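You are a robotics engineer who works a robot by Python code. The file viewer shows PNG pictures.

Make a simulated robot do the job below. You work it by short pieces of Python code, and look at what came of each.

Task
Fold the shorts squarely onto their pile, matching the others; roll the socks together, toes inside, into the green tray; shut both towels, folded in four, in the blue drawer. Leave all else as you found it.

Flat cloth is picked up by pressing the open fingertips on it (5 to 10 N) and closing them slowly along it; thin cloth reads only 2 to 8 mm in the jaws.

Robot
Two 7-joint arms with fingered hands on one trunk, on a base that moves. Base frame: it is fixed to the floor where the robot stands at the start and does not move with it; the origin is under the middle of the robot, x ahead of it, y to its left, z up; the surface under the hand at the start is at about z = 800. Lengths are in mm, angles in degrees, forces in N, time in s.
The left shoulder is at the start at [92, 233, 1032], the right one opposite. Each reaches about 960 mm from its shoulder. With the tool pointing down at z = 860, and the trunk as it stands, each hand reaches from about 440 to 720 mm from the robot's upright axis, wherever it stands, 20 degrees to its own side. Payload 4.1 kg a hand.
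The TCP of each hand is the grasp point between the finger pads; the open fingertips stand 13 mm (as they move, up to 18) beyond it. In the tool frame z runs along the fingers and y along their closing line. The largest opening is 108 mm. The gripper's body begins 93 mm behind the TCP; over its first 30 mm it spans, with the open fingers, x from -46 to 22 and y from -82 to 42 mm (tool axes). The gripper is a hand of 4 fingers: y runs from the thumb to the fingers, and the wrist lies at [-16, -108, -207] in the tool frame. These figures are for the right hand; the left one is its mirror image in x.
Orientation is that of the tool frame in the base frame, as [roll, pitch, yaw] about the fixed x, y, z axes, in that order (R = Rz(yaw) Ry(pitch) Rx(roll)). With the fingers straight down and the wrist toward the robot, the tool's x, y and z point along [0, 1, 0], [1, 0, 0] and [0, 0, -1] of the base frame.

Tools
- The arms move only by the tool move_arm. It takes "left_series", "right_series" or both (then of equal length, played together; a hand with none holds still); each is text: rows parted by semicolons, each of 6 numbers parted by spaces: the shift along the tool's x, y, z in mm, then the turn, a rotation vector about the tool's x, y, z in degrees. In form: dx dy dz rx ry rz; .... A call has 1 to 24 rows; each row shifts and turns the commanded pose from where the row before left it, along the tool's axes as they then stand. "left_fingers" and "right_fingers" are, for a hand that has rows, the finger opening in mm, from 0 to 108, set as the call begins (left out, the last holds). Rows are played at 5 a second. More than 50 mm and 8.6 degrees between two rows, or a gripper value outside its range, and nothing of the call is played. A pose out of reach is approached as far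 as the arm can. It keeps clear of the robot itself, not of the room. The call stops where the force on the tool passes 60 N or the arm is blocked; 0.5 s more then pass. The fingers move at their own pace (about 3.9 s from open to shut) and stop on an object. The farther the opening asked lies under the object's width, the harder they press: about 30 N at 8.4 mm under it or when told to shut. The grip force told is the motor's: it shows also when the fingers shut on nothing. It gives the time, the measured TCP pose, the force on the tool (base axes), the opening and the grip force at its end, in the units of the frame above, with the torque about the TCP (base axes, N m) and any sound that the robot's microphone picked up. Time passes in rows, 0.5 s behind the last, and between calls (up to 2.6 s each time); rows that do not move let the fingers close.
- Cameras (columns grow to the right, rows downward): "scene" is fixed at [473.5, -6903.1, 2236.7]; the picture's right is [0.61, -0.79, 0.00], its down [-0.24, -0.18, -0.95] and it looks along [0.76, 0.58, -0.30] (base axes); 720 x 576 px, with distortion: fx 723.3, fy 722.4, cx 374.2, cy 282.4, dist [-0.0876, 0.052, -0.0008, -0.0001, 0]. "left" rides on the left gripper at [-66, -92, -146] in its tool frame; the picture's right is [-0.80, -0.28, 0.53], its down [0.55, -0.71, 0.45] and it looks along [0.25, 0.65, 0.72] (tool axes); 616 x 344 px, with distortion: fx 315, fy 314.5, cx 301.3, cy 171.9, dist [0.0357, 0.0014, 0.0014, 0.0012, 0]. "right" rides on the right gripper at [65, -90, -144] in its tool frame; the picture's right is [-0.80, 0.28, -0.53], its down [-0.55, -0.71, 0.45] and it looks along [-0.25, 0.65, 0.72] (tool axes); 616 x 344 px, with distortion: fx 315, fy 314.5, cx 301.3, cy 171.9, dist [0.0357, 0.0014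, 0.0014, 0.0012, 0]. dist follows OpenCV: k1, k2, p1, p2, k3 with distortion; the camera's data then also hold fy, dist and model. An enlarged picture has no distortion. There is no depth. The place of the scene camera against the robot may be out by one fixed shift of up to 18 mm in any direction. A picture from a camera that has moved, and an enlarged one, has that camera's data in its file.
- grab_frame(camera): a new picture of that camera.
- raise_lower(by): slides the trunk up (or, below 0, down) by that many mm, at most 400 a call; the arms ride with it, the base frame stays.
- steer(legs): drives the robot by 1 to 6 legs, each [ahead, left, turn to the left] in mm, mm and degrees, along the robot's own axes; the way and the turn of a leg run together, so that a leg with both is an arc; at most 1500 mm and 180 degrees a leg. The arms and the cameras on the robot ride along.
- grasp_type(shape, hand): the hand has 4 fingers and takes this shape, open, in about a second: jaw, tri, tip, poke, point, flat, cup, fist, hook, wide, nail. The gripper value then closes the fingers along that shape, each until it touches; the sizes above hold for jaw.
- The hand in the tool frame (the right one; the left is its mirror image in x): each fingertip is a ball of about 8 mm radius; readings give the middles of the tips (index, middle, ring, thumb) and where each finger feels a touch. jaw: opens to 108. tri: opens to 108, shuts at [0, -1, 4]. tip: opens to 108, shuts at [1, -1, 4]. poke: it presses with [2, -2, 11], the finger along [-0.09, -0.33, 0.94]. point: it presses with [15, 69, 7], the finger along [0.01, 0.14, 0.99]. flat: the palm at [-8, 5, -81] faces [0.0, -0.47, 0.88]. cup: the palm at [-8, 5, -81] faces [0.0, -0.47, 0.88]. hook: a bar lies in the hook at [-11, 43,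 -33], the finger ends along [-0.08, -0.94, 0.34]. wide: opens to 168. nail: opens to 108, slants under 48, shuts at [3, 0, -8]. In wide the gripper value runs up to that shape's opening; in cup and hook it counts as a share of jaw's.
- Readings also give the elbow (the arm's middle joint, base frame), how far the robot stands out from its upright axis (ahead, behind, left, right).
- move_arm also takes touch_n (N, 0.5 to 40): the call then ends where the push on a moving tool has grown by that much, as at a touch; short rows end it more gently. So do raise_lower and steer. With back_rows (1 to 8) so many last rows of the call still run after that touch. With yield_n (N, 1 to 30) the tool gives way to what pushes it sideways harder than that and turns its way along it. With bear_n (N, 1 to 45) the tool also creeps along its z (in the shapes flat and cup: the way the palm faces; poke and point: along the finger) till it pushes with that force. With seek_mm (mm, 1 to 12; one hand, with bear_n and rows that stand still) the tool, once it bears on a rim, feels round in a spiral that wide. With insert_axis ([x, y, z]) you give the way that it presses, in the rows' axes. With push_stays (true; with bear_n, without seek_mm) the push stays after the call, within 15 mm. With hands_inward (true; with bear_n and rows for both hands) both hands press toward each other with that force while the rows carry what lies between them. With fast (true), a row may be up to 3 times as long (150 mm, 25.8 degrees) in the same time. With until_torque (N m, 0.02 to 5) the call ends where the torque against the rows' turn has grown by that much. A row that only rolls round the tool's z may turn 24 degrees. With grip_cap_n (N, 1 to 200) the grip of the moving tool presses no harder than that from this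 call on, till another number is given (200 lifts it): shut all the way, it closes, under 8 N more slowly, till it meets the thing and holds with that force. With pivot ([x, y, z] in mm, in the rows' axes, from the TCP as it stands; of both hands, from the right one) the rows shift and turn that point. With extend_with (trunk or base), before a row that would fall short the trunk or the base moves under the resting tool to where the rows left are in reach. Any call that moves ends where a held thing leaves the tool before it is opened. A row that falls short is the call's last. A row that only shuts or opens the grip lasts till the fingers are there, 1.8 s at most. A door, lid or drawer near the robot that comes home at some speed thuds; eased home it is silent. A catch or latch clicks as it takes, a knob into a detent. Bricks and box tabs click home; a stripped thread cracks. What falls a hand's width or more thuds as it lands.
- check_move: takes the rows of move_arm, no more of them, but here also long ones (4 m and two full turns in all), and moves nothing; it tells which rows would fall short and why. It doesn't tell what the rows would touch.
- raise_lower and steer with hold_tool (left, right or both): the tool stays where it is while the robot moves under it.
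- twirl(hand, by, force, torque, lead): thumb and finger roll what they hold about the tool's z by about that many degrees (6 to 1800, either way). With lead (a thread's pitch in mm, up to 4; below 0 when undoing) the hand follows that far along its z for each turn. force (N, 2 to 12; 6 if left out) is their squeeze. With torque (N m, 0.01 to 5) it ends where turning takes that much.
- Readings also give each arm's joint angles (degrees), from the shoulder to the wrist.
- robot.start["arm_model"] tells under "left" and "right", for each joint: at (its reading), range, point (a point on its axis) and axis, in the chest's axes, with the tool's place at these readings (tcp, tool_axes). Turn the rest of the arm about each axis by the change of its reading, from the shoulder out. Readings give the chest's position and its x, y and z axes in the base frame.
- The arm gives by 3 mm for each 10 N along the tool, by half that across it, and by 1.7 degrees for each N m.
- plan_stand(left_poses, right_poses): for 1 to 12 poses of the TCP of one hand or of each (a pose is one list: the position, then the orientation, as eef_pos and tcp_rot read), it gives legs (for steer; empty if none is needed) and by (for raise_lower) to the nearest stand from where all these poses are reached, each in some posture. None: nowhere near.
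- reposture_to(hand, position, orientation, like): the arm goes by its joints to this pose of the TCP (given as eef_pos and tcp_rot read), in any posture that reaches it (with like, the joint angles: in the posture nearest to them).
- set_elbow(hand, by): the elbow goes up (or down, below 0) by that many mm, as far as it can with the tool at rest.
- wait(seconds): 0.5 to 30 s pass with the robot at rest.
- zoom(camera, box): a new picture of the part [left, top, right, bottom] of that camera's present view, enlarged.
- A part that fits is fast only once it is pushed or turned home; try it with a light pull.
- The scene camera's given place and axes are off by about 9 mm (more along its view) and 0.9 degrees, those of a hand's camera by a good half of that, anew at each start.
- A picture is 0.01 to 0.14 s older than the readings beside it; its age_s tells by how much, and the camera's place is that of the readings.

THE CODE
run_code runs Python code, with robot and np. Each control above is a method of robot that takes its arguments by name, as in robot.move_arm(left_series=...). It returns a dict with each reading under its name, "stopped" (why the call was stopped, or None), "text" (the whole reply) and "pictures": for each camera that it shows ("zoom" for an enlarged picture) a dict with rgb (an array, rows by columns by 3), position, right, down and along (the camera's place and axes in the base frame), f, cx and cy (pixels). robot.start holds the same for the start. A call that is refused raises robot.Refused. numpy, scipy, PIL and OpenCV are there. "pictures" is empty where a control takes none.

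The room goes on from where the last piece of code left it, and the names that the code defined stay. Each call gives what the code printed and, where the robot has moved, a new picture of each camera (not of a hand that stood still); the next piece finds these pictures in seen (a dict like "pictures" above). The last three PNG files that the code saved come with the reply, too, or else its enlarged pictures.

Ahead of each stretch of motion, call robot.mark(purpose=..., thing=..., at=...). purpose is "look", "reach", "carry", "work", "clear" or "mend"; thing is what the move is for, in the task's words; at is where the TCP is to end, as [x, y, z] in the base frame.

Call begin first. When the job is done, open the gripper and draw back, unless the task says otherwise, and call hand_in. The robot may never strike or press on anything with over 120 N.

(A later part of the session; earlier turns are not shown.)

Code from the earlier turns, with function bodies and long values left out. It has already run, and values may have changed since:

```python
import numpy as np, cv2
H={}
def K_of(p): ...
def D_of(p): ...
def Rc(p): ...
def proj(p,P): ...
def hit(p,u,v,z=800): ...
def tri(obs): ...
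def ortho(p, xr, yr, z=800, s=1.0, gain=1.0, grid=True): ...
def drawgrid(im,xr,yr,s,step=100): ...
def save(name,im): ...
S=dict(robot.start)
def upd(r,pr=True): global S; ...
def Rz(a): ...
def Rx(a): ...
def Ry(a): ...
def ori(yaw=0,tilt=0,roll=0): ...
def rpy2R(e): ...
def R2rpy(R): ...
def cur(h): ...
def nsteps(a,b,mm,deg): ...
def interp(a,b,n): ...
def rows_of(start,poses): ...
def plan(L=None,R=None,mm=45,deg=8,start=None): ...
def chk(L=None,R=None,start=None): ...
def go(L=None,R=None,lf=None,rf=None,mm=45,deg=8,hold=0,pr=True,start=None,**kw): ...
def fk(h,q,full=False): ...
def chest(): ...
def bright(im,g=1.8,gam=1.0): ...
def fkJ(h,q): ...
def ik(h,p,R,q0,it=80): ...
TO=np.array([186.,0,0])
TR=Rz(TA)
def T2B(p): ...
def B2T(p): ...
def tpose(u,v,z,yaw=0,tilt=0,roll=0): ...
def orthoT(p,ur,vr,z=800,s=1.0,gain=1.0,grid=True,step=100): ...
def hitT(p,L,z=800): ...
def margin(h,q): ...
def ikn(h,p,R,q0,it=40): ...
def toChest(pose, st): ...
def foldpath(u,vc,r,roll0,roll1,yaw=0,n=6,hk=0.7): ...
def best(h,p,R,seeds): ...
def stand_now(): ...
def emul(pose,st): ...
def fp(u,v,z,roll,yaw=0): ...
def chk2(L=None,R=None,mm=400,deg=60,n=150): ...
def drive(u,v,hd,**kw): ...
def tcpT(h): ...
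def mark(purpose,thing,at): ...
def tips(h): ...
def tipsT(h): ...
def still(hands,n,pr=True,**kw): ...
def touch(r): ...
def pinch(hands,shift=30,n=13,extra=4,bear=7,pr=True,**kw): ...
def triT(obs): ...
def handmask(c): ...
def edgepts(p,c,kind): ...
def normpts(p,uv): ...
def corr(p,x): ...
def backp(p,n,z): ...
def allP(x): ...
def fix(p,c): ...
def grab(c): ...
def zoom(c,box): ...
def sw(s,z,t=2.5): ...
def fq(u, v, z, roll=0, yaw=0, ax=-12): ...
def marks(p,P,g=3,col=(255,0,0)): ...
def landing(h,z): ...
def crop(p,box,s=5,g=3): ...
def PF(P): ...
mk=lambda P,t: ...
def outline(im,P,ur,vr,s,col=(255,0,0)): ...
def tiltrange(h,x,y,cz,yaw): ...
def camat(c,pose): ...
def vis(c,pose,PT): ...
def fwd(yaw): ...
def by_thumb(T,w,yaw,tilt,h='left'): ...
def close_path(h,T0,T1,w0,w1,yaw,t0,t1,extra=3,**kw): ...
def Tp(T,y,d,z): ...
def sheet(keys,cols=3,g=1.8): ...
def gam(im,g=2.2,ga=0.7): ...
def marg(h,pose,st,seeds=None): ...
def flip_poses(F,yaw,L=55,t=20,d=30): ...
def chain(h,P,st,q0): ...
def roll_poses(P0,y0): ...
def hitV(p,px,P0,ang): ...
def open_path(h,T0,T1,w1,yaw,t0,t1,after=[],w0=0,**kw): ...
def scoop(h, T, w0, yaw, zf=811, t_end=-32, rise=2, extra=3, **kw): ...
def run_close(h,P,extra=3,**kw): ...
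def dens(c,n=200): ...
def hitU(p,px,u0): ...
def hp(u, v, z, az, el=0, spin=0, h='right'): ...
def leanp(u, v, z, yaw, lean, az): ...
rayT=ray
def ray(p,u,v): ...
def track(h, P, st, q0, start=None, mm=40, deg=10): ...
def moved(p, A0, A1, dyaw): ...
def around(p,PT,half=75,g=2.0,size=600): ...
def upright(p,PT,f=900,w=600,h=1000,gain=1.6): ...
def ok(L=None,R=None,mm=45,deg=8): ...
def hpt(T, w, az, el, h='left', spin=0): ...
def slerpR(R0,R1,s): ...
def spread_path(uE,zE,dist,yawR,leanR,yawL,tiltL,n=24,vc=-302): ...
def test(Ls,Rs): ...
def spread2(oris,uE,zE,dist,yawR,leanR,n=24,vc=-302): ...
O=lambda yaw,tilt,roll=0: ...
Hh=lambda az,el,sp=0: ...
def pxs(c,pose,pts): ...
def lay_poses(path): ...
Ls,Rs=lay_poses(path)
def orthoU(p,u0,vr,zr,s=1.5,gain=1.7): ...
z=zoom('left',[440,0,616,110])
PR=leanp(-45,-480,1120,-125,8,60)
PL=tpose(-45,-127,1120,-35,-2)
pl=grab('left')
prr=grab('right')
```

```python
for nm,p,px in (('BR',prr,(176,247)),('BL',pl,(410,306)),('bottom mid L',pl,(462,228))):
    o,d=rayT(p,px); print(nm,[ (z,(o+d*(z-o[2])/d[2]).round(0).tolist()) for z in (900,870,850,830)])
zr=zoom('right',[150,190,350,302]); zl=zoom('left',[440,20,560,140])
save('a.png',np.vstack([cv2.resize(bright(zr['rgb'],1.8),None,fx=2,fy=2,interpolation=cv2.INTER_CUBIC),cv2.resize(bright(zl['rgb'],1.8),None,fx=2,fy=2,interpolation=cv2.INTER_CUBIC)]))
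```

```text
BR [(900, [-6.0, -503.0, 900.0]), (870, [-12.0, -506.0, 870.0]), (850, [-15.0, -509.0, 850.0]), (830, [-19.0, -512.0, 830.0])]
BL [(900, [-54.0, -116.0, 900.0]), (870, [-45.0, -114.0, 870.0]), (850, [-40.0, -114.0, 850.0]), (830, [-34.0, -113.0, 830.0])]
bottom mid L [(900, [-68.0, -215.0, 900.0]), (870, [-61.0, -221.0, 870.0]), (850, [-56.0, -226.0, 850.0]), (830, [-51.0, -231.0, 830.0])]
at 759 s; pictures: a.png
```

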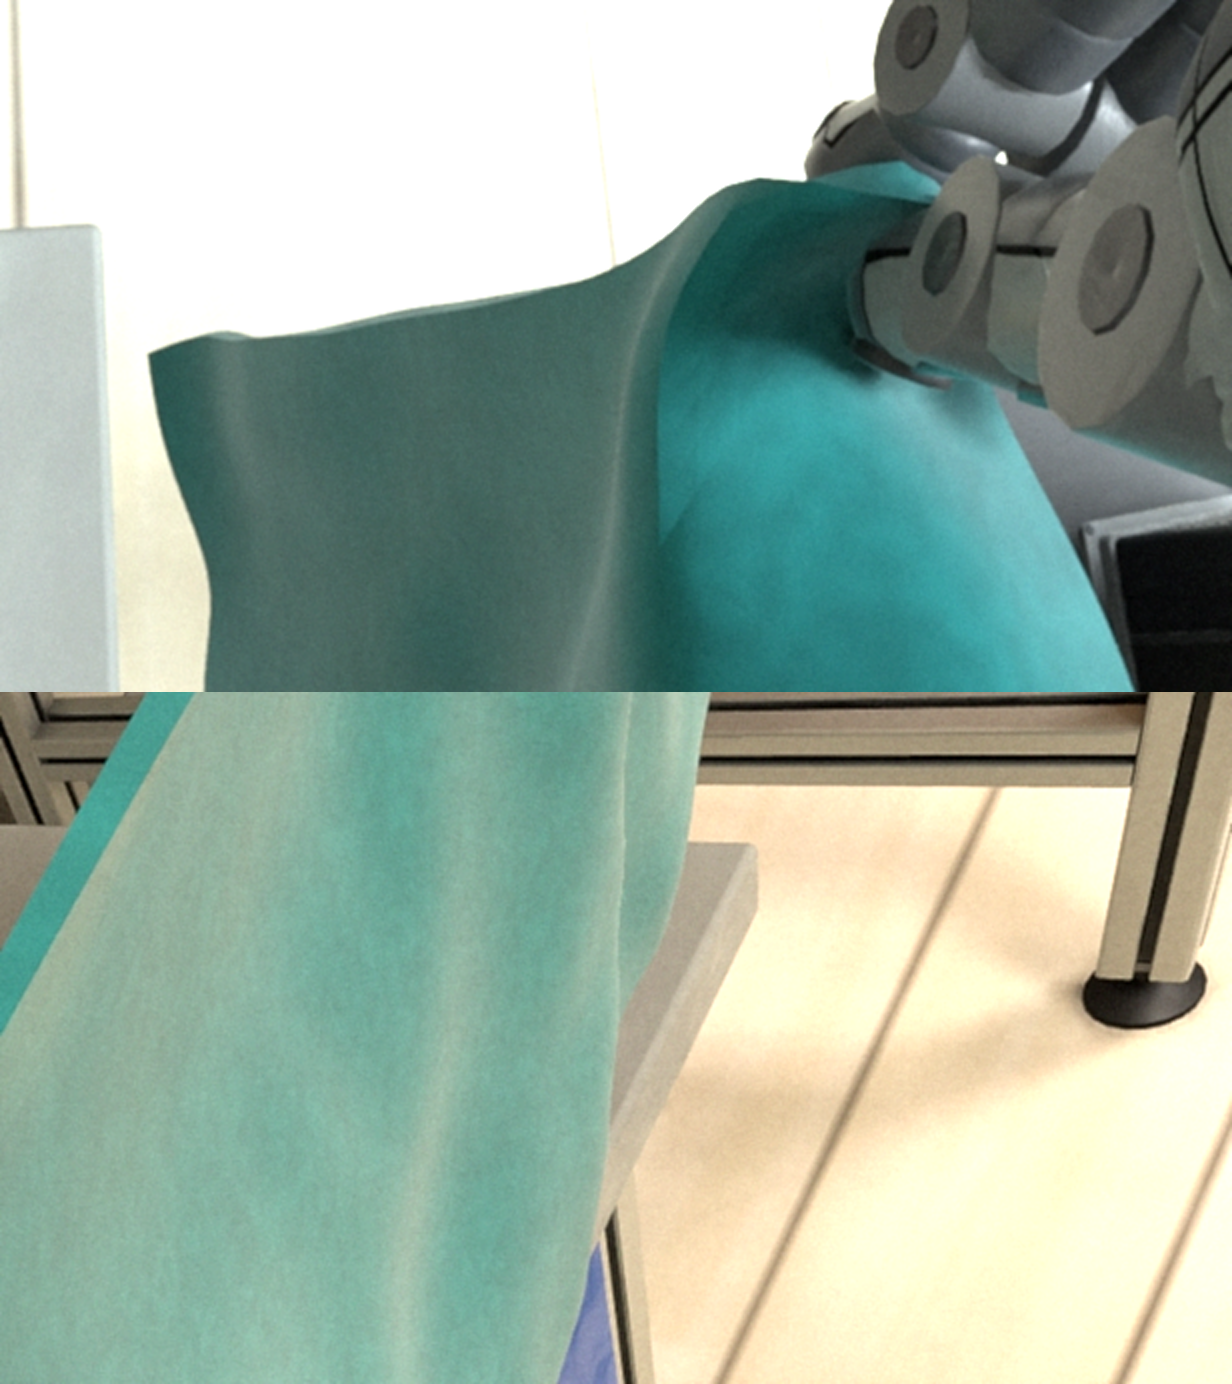

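```python
vL,vR=-128,-480
path=[(-78,1100,-25,0,-122,8,60),(-80,1025,-12,2,-120,8,40),(40,1022,-4,5,-118,10,10),(135,1000,0,8,-116,12,0),(210,958,0,10,-115,14,0),(280,905,3,14,-115,14,0),(200,898,8,22,-112,10,0),(110,862,10,32,-110,6,0),(70,829,10,36,-108,4,0)]
Ls,Rs=lay_poses(path)
rows=plan(Ls,Rs,mm=130,deg=20)
r=robot.check_move(left_series='; '.join(rows['left']),right_series='; '.join(rows['right'])); print(len(rows['left']),[l[:250] for l in r['text'].split('\n') if 'fingertips at' not in l])
```

```text
9 ['right hand would fall short: row 6, 7 (row 6: joint 4 at its end (1 is at the shoulder); short by 72.0 mm and 0.0 degrees; another posture of the arm reaches the last pose; with extend_with the robot looks for a place from which the rows are in reach']
at 759 s; pictures: scene
```

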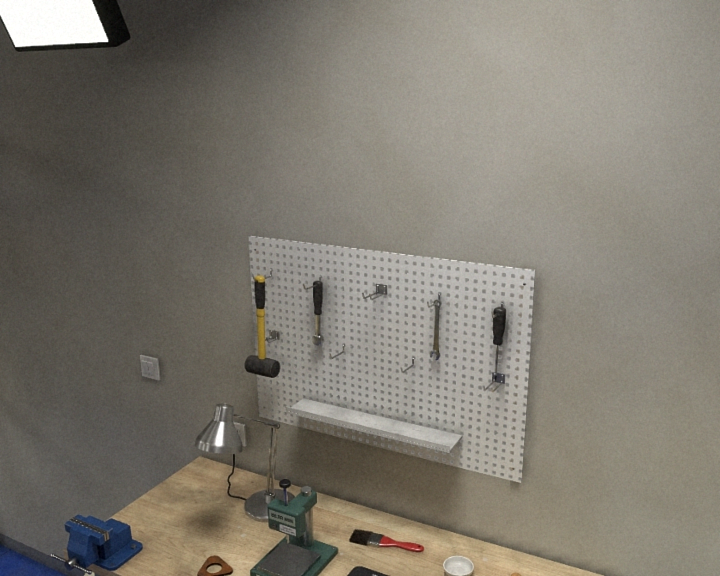

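```python
def chkst(st,Ls,Rs,qL=None,qR=None,sL=None,sR=None):
    return track('left',Ls,st,qL or S['left_joint angles'],start=sL),track('right',Rs,st,qR or S['right_joint angles'],start=sR)
for ub in (-480,-465,-450):
  for zc in (1220,1145):
    print(ub,zc,chkst((ub,-302,0,zc),Ls[2:],Rs[2:],sL=Ls[2],sR=Rs[2]))
```

```text
-480 1220 (([14, 19, 32, 24, 7, 4, 5], [95, 13, -142, 118, -158, 101, -11]), ([26, 26, 27, 26, 26, 27, 29], [90, 33, -115, 83, -87, 85, -5]))
-480 1145 (([16, 20, 34, 33, 15, 4, 6], [104, 20, -138, 127, -156, 101, -15]), ([25, 23, 23, 23, 23, 25, 28], [99, 36, -116, 88, -81, 87, -7]))
-465 1220 (([11, 16, 30, 23, 6, 4, 4], [95, 12, -143, 119, -157, 104, -9]), ([26, 27, 27, 27, 27, 28, 30], [90, 33, -115, 86, -87, 85, -3]))
-465 1145 (([13, 18, 31, 32, 14, 4, 7], [104, 18, -139, 129, -155, 103, -12]), ([25, 23, 24, 24, 24, 25, 28], [99, 37, -116, 92, -81, 86, -4]))
-450 1220 (([8, 13, 28, 21, 6, 4, 4], [95, 10, -143, 121, -156, 106, -7]), ([26, 27, 27, 28, 27, 28, 30], [90, 34, -115, 89, -87, 84, 0]))
-450 1145 (([11, 15, 28, 30, 14, 4, 8], [104, 15, -139, 130, -153, 105, -9]), ([26, 23, 24, 25, 25, 26, 28], [99, 37, -116, 95, -81, 86, -2]))
at 759 s; pictures: none, as the robot has not moved
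```

```python
mark('work','teal towel',Ls[1][0])
r=go(L=Ls[:2],R=Rs[:2],mm=20,deg=6,hold=0)
pl=grab('left'); prr=grab('right')
save('a.png',np.hstack([bright(pl['rgb'],1.7),bright(prr['rgb'],1.5)]))
```

```text
t 761.2 stopped None
  left [130.9, -141.3, 1025.5] [178.2, -0.3, 88.8] F [1.3, -1.4, -1.7] w 0.0 gf 29.7 J [118.9, 67.5, -118.7, 131.9, -123.3, 47.9, -88.4]
  right [199.7, -487.1, 1024.7] [-172.4, -2.9, -19.0] F [1.4, 0.3, 0.9] w 0.0 gf 29.4 J [117.1, 46.9, -122.8, 103.4, -64.0, 82.0, 0.4]
at 762 s; pictures: scene, right, left, a.png
```

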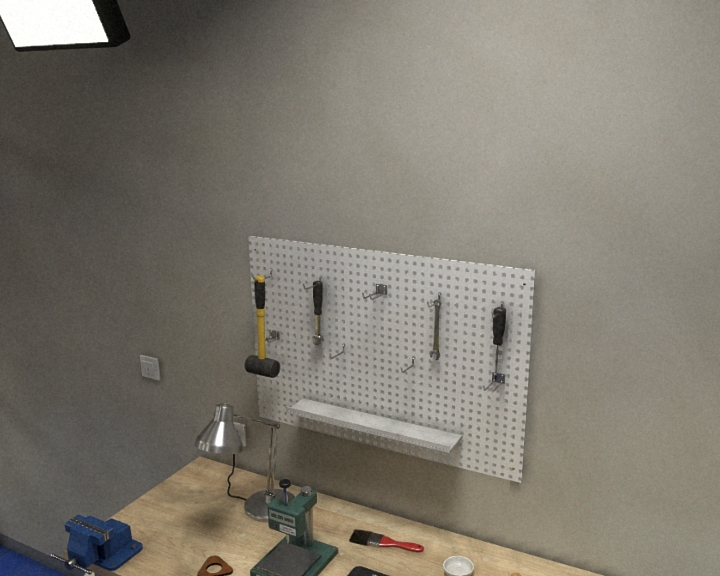

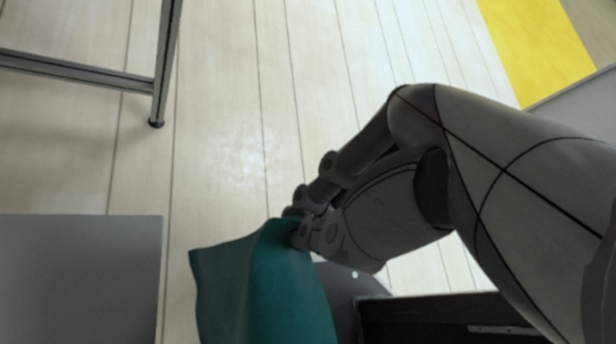

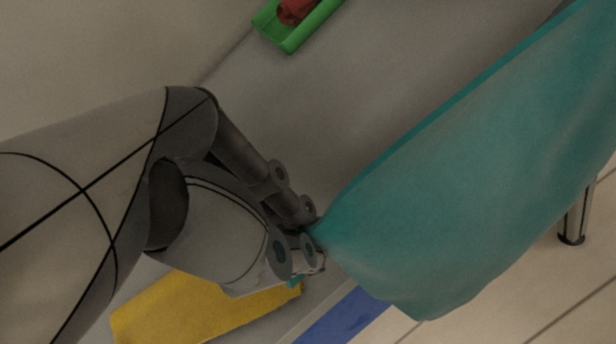

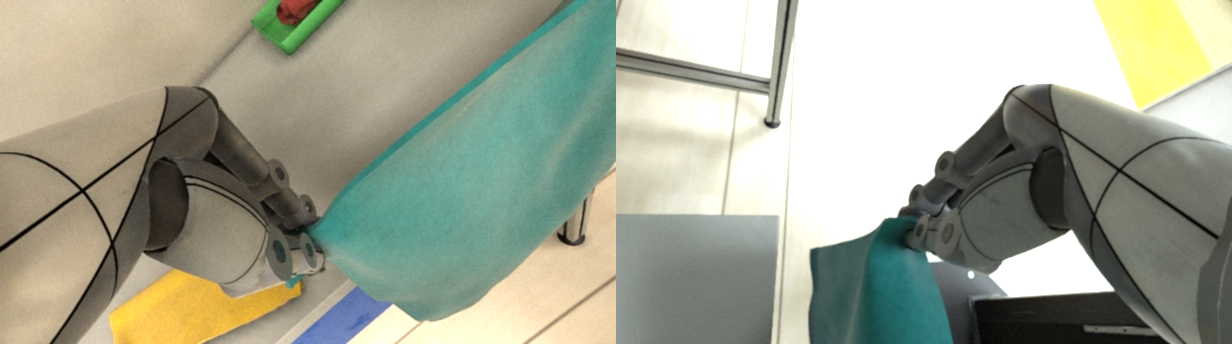

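```python
mark('work','teal towel',Ls[5][0])
drive(-485,-302,0)
print(tcpT('left'),tcpT('right'))
if ok(L=Ls[2:6],R=Rs[2:6]):
    r=go(L=Ls[2:5],R=Rs[2:5],mm=16,deg=6)
    pl=grab('left'); prr=grab('right'); H['t11l']=pl;H['t11r']=prr
    save('a.png',np.vstack([cv2.resize(bright(pl['rgb'],1.7),None,fx=2,fy=2,interpolation=cv2.INTER_CUBIC),cv2.resize(bright(prr['rgb'],1.5),None,fx=2,fy=2,interpolation=cv2.INTER_CUBIC)]))
    print(tcpT('left'),tcpT('right'))
```

```text
drive None [-4.8350e+02 -2.9750e+02  1.0000e-01  1.2202e+03]
[  17.7 -126.  1025.8] [  19.9 -478.3 1025.2]
t 770.2 stopped None
  left [417.0, -85.6, 957.7] [170.1, -0.1, 100.8] F [1.8, -0.6, -1.5] w 0.0 gf 29.9 J [104.5, 51.6, -116.0, 100.5, -132.4, 44.7, -81.4]
  right [484.2, -431.1, 958.9] [-174.1, -12.6, -14.7] F [0.1, 0.7, 0.2] w 0.0 gf 30.3 J [105.6, 30.7, -125.3, 65.0, -71.2, 82.6, -17.1]
[ 210.4 -128.1  957.7] [ 210.5 -480.1  958.9]
at 771 s; pictures: scene, right, left, a.png
```

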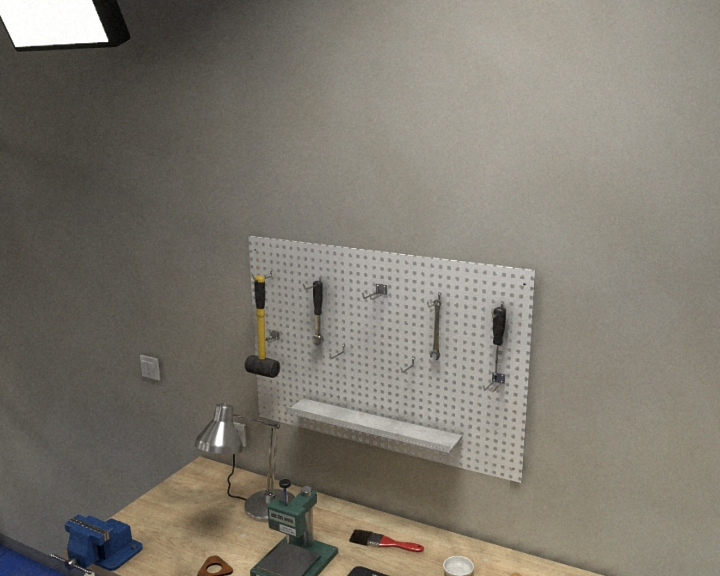

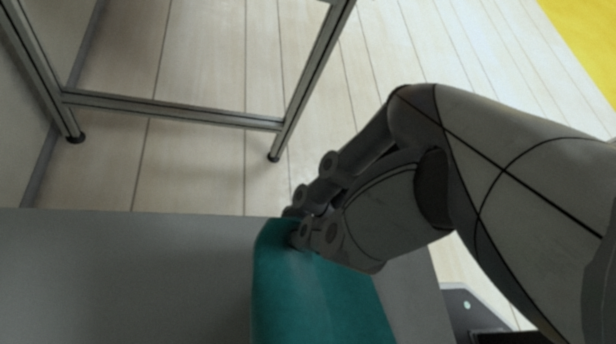

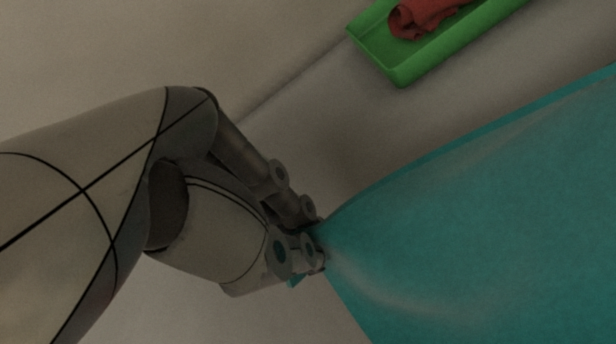

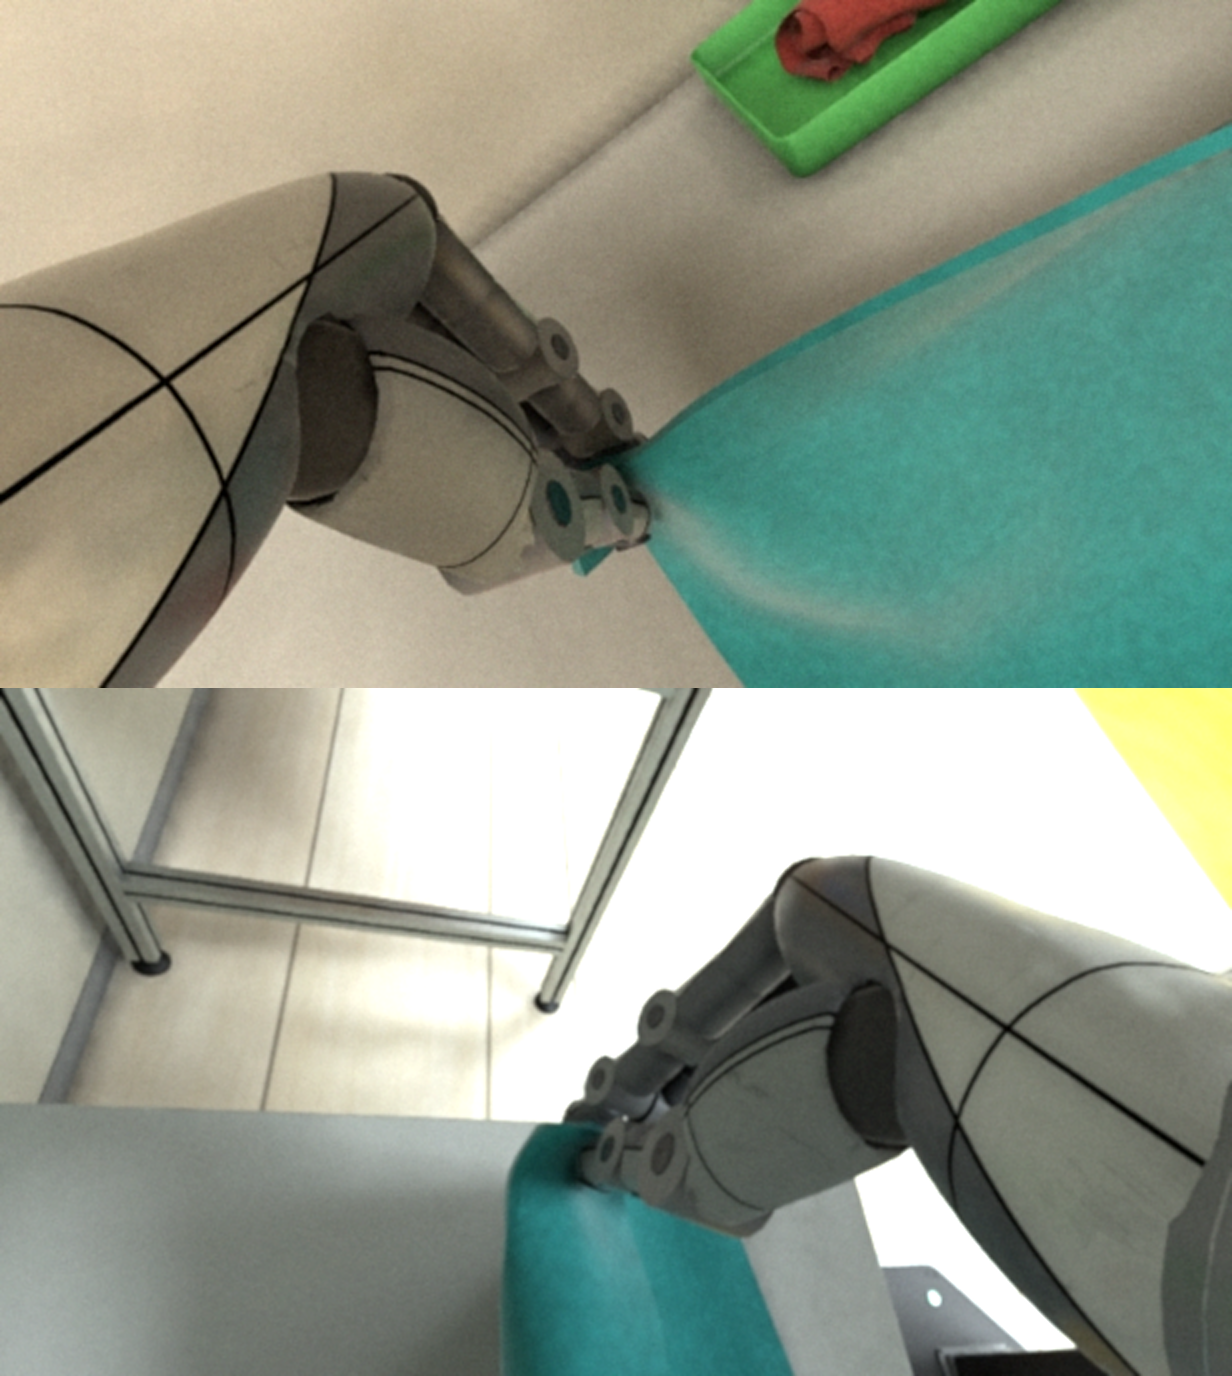

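```python
for px in ((372.5,277),(384,310),(395,343)): print(hitT(prr,px,806))
for px in ((326,272),(350,310),(372,343)): print('L side',hitT(pl,px,806))
save('a.png',orthoT(prr,(-30,300),(-570,-250),z=805,s=2.5,gain=1.6,step=50))
```

```text
Traceback (most recent call last):
  File "code248", line 1, in <module>
    for px in ((372.5,277),(384,310),(395,343)): print(hitT(prr,px,806))
                                                       ~~~~^^^^^^^^^^^^
  File "code13", line 14, in hitT
    def hitT(p,L,z=800): return np.array([B2T(hit(p,u,v,z)) for u,v in L]).round(1)
                                                                ^^^
TypeError: cannot unpack non-iterable float object
at 771 s; pictures: none, as the robot has not moved
```

```python
print(hitT(prr,((372.5,277),(384,310),(395,343)),806))
print('L side',hitT(pl,((326,272),(350,310),(372,343)),806))
save('a.png',orthoT(prr,(-30,300),(-570,-250),z=805,s=2.5,gain=1.6,step=50))
```

```text
[[  82.3 -476.7  806. ]
 [  76.1 -442.6  806. ]
 [  71.1 -411.6  806. ]]
L side [[283.1 -70.3 806. ]
 [234.4 -83.3 806. ]
 [200.6 -93.2 806. ]]
at 771 s; pictures: a.png
```

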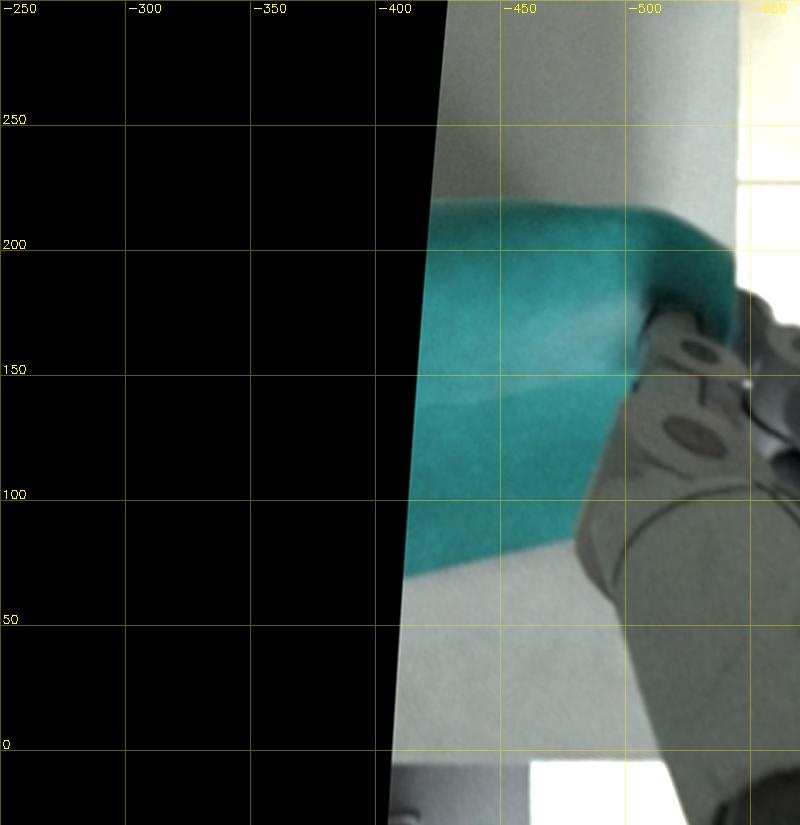

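```python
Ls=[tpose(270,-128,912,2,12),tpose(262,-128,902,2,14),tpose(205,-128,897,2,14),tpose(150,-128,880,0,12)]
Rs=[leanp(250,-480,914,-113,14,0),leanp(248,-480,903,-112,13,0),leanp(205,-480,897,-108,10,0),leanp(160,-480,880,-104,8,0)]
if ok(L=Ls,R=Rs):
    mark('work','teal towel',Ls[-1][0])
    r=go(L=Ls,R=Rs,mm=14,deg=6)
    pl=grab('left'); prr=grab('right'); H['t12l']=pl;H['t12r']=prr
    save('a.png',np.vstack([cv2.resize(bright(pl['rgb'],1.9),None,fx=2,fy=2,interpolation=cv2.INTER_CUBIC),cv2.resize(bright(prr['rgb'],1.7),None,fx=2,fy=2,interpolation=cv2.INTER_CUBIC)]))
    print(tcpT('left'),tcpT('right'))
```

```text
t 774.4 stopped None
  left [357.4, -97.3, 879.7] [168.0, -0.1, 101.1] F [2.6, -1.0, -3.1] w 0.0 gf 29.9 J [94.0, 50.5, -113.0, 111.7, -151.3, 57.5, -66.5]
  right [434.7, -440.4, 880.1] [-177.7, -8.0, -3.1] F [1.5, 1.2, 0.1] w 0.0 gf 30.2 J [99.9, 30.0, -124.0, 73.2, -79.6, 79.0, -17.6]
[ 149.7 -128.2  879.7] [ 160.1 -479.8  880.1]
at 775 s; pictures: scene, right, left, a.png
```

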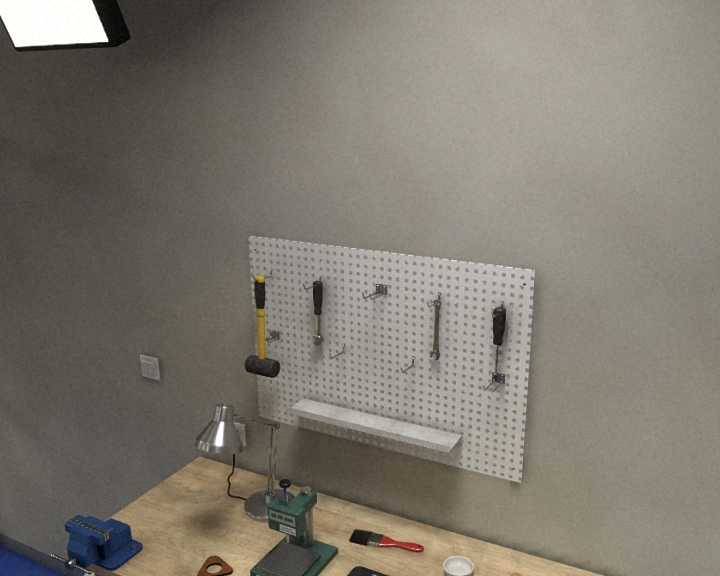

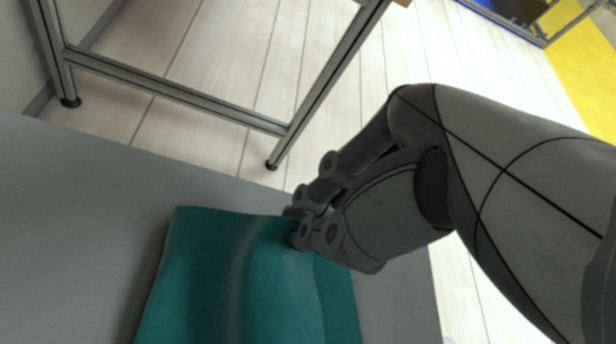

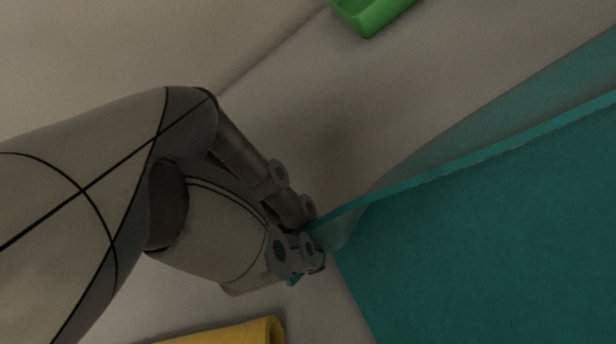

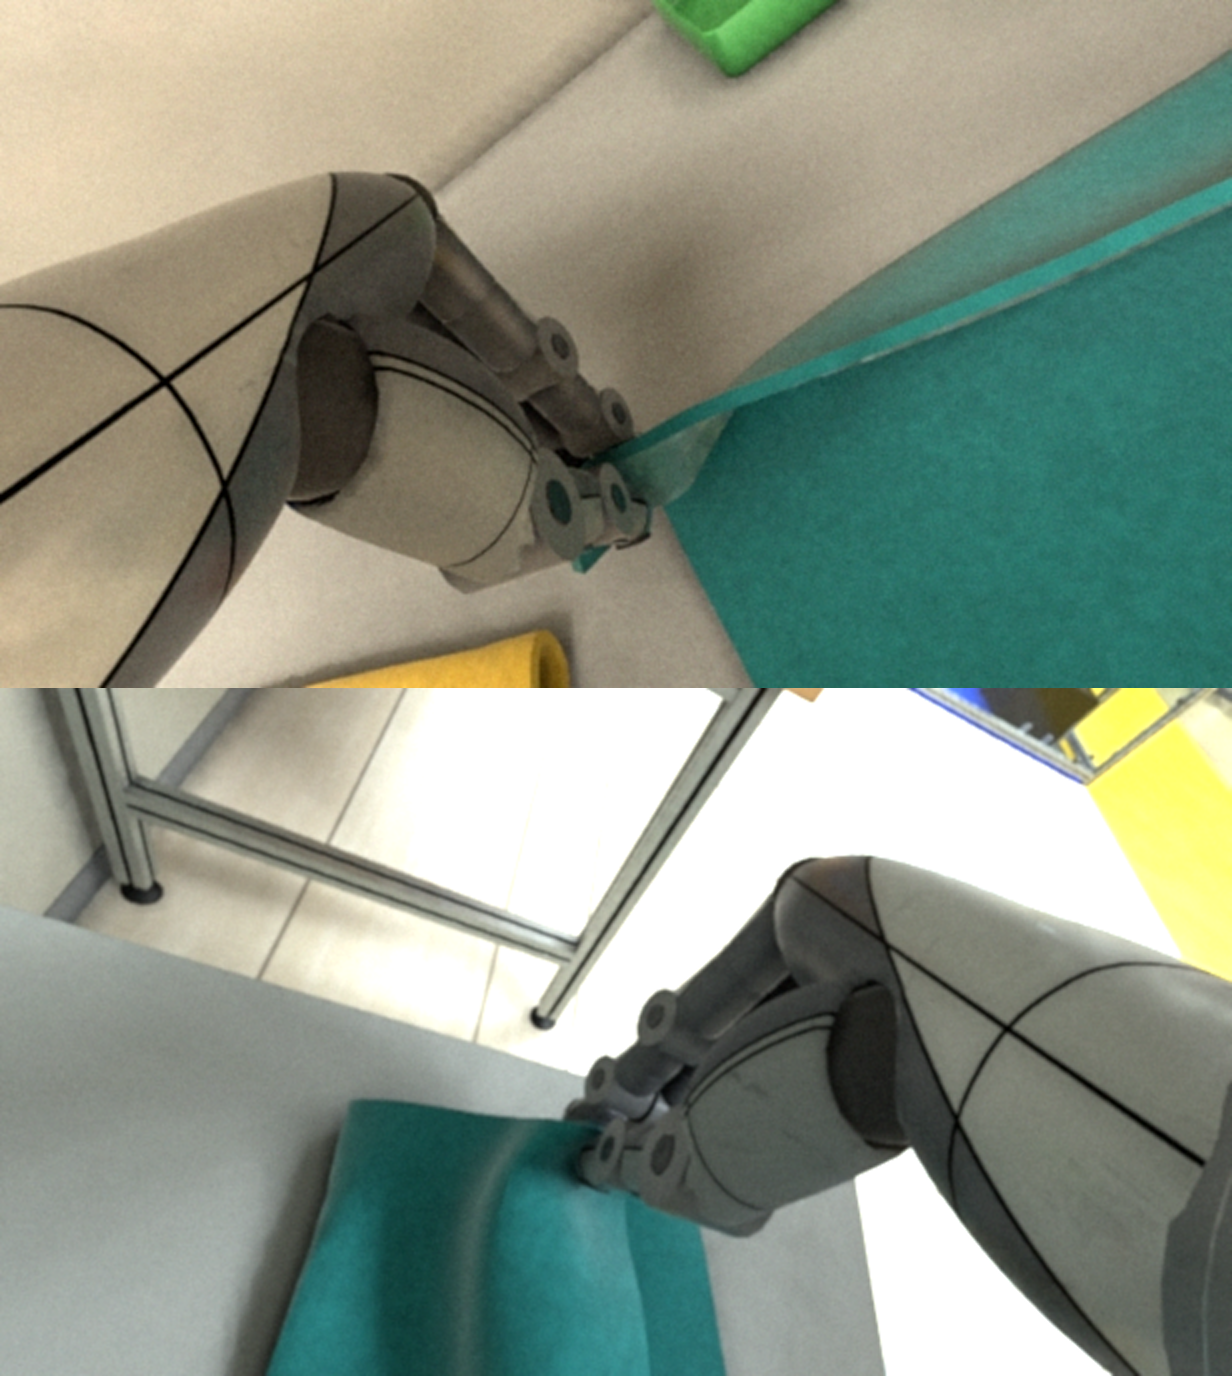

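```python
print('R bottom edge',hitT(prr,((351,273),(357,310),(362,343)),806))
print('R fold',hitT(prr,((176,207),(163,255),(135,340)),815))
print('L side edge',hitT(pl,((333,255),(355,300),(377,343)),806))
print('L fold',hitT(pl,((365,192),(480,110),(614,26)),820))
a=orthoT(prr,(0,300),(-570,-60),z=806,s=2,gain=1.7,step=50); b=orthoT(pl,(0,300),(-570,-60),z=806,s=2,gain=1.9,step=50)
save('a.png',np.vstack([a,b]))
```

```text
R bottom edge [[  86.6 -482.   806. ]
 [  81.4 -453.3  806. ]
 [  77.6 -430.3  806. ]]
R fold [[ 239.2 -497.8  815. ]
 [ 236.8 -462.4  815. ]
 [ 235.8 -412.9  815. ]]
L side edge [[ 183.3 -114.6  806. ]
 [ 141.5 -120.5  806. ]
 [ 111.1 -125.4  806. ]]
L fold [[ 209.6 -162.9  820. ]
 [ 218.5 -265.5  820. ]
 [ 218.7 -354.6  820. ]]
at 775 s; pictures: a.png
```

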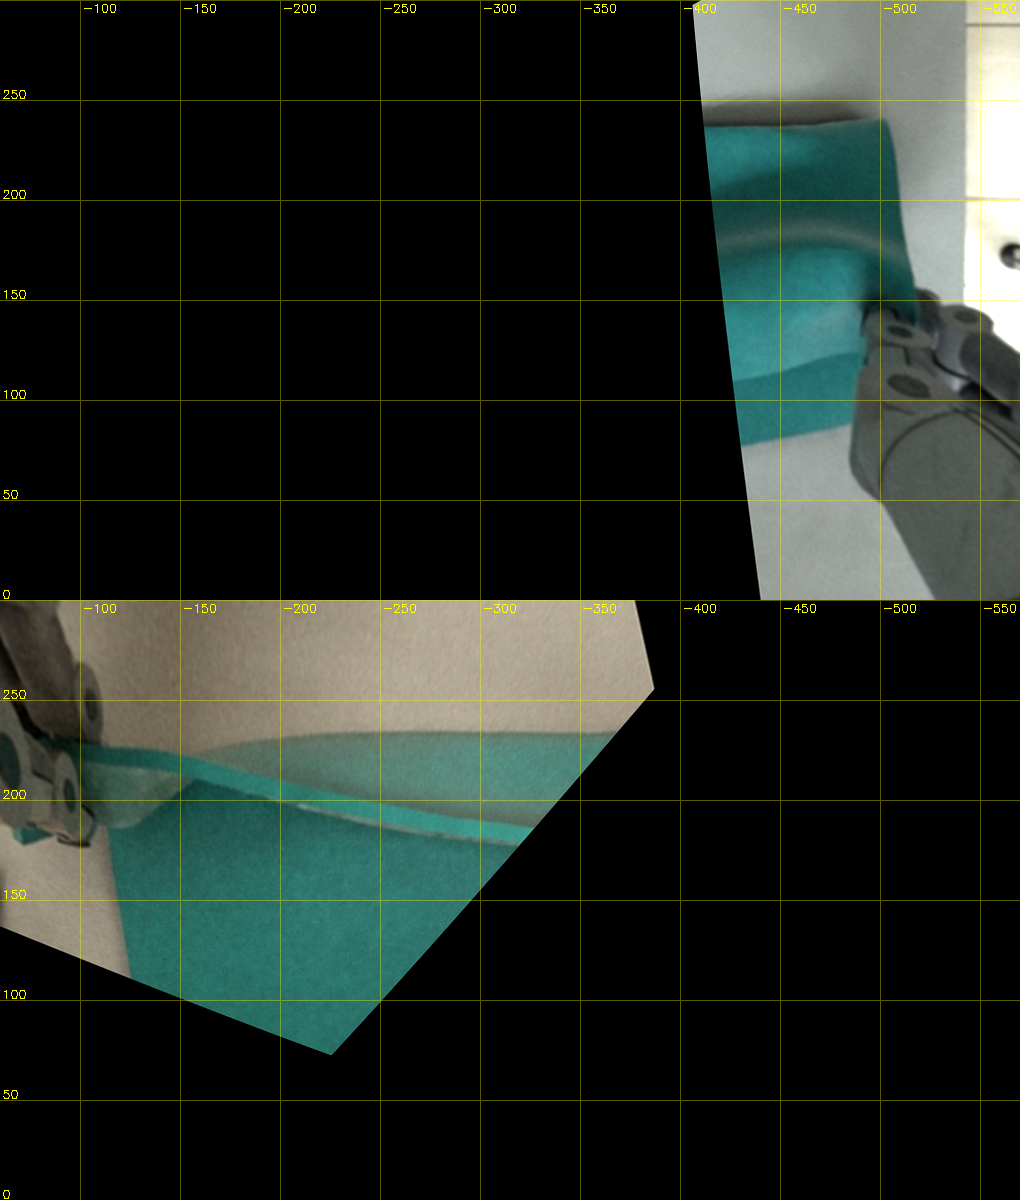

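```python
for yaw,tilt in ((9,10),(9,18),(9,25),(0,15),(-10,15)):
    print(yaw,tilt,pxs('left',tpose(70,-150,862,yaw,tilt),[(32,-137,806),(48,-237,806),(100,-127,806)]))
for yaw,lean,az in ((-100,6,0),(-80,6,0),(-60,0,0),(-45,0,0),(-80,15,0),(-60,15,0)):
    print('R',yaw,lean,pxs('right',leanp(122,-508,862,yaw,lean,az),[(95,-532,806),(87,-482,806),(150,-523,806)]))
Ls=[tpose(105,-142,874,5,12),tpose(70,-150,862,6,14)]
Rs=[leanp(140,-496,873,-100,7,0),leanp(122,-507,862,-95,6,0)]
print(ok(L=Ls+[tpose(53,-153,829,12,36)],R=Rs+[leanp(110,-511,829,-90,4,0)]))
```

```text
9 10 [(338, 337), (499, 257), (314, 245)]
9 18 ['-', (507, 265), (319, 256)]
9 25 ['-', (513, 271), (324, 266)]
0 15 ['-', (495, 238), (313, 259)]
-10 15 [(358, 343), (482, 216), (309, 266)]
R -100 6 [(310, 232), (311, 299), (244, 220)]
R -80 6 [(314, 249), (295, 313), (253, 216)]
R -60 0 [(308, 262), (267, 313), (261, 207)]
R -45 0 [(305, 273), (251, 310), (271, 209)]
R -80 15 [(326, 254), (309, 318), (261, 225)]
R -60 15 [(324, 274), (286, 329), (269, 226)]
True
at 775 s; pictures: scene
```

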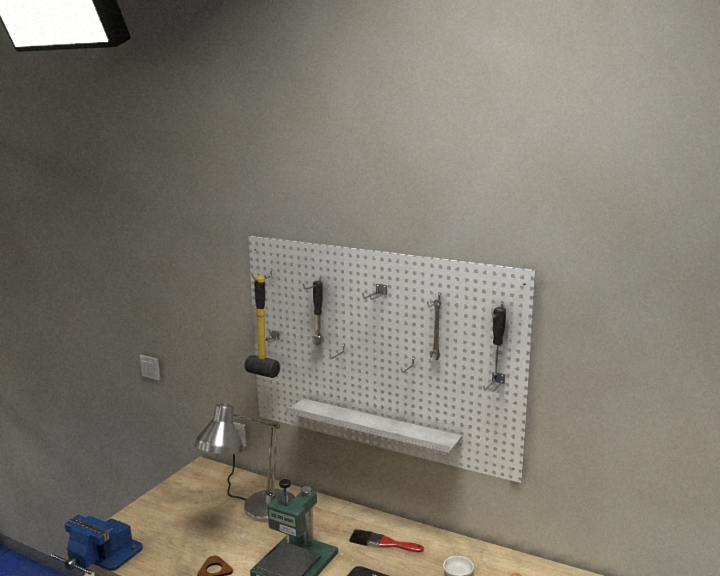

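```python
mark('work','teal towel',Ls[-1][0])
r=go(L=Ls,R=Rs,mm=12,deg=6)
pl=grab('left'); prr=grab('right'); H['t13l']=pl;H['t13r']=prr
save('a.png',np.vstack([cv2.resize(bright(pl['rgb'],1.9),None,fx=2,fy=2,interpolation=cv2.INTER_CUBIC),cv2.resize(bright(prr['rgb'],1.7),None,fx=2,fy=2,interpolation=cv2.INTER_CUBIC)]))
a=orthoT(prr,(0,300),(-570,-60),z=806,s=2,gain=1.7,step=50); b=orthoT(pl,(0,300),(-570,-60),z=806,s=2,gain=1.9,step=50)
save('b.png',np.vstack([a,b]))
print(tcpT('left'),tcpT('right'))
```

```text
t 777.1 stopped None
  left [283.9, -134.3, 861.9] [166.0, 0.0, 107.2] F [2.2, -0.7, -1.6] w 0.0 gf 30.5 J [89.4, 44.9, -111.0, 123.6, -155.4, 79.4, -54.3]
  right [401.8, -474.2, 861.8] [-179.6, -5.8, 5.9] F [1.4, 1.2, 1.3] w 0.0 gf 29.8 J [100.2, 33.0, -126.5, 83.7, -85.9, 75.2, -17.6]
[  70.5 -150.5  861.9] [ 121.4 -506.7  861.8]
at 778 s; pictures: scene, right, left, a.png, b.png
```

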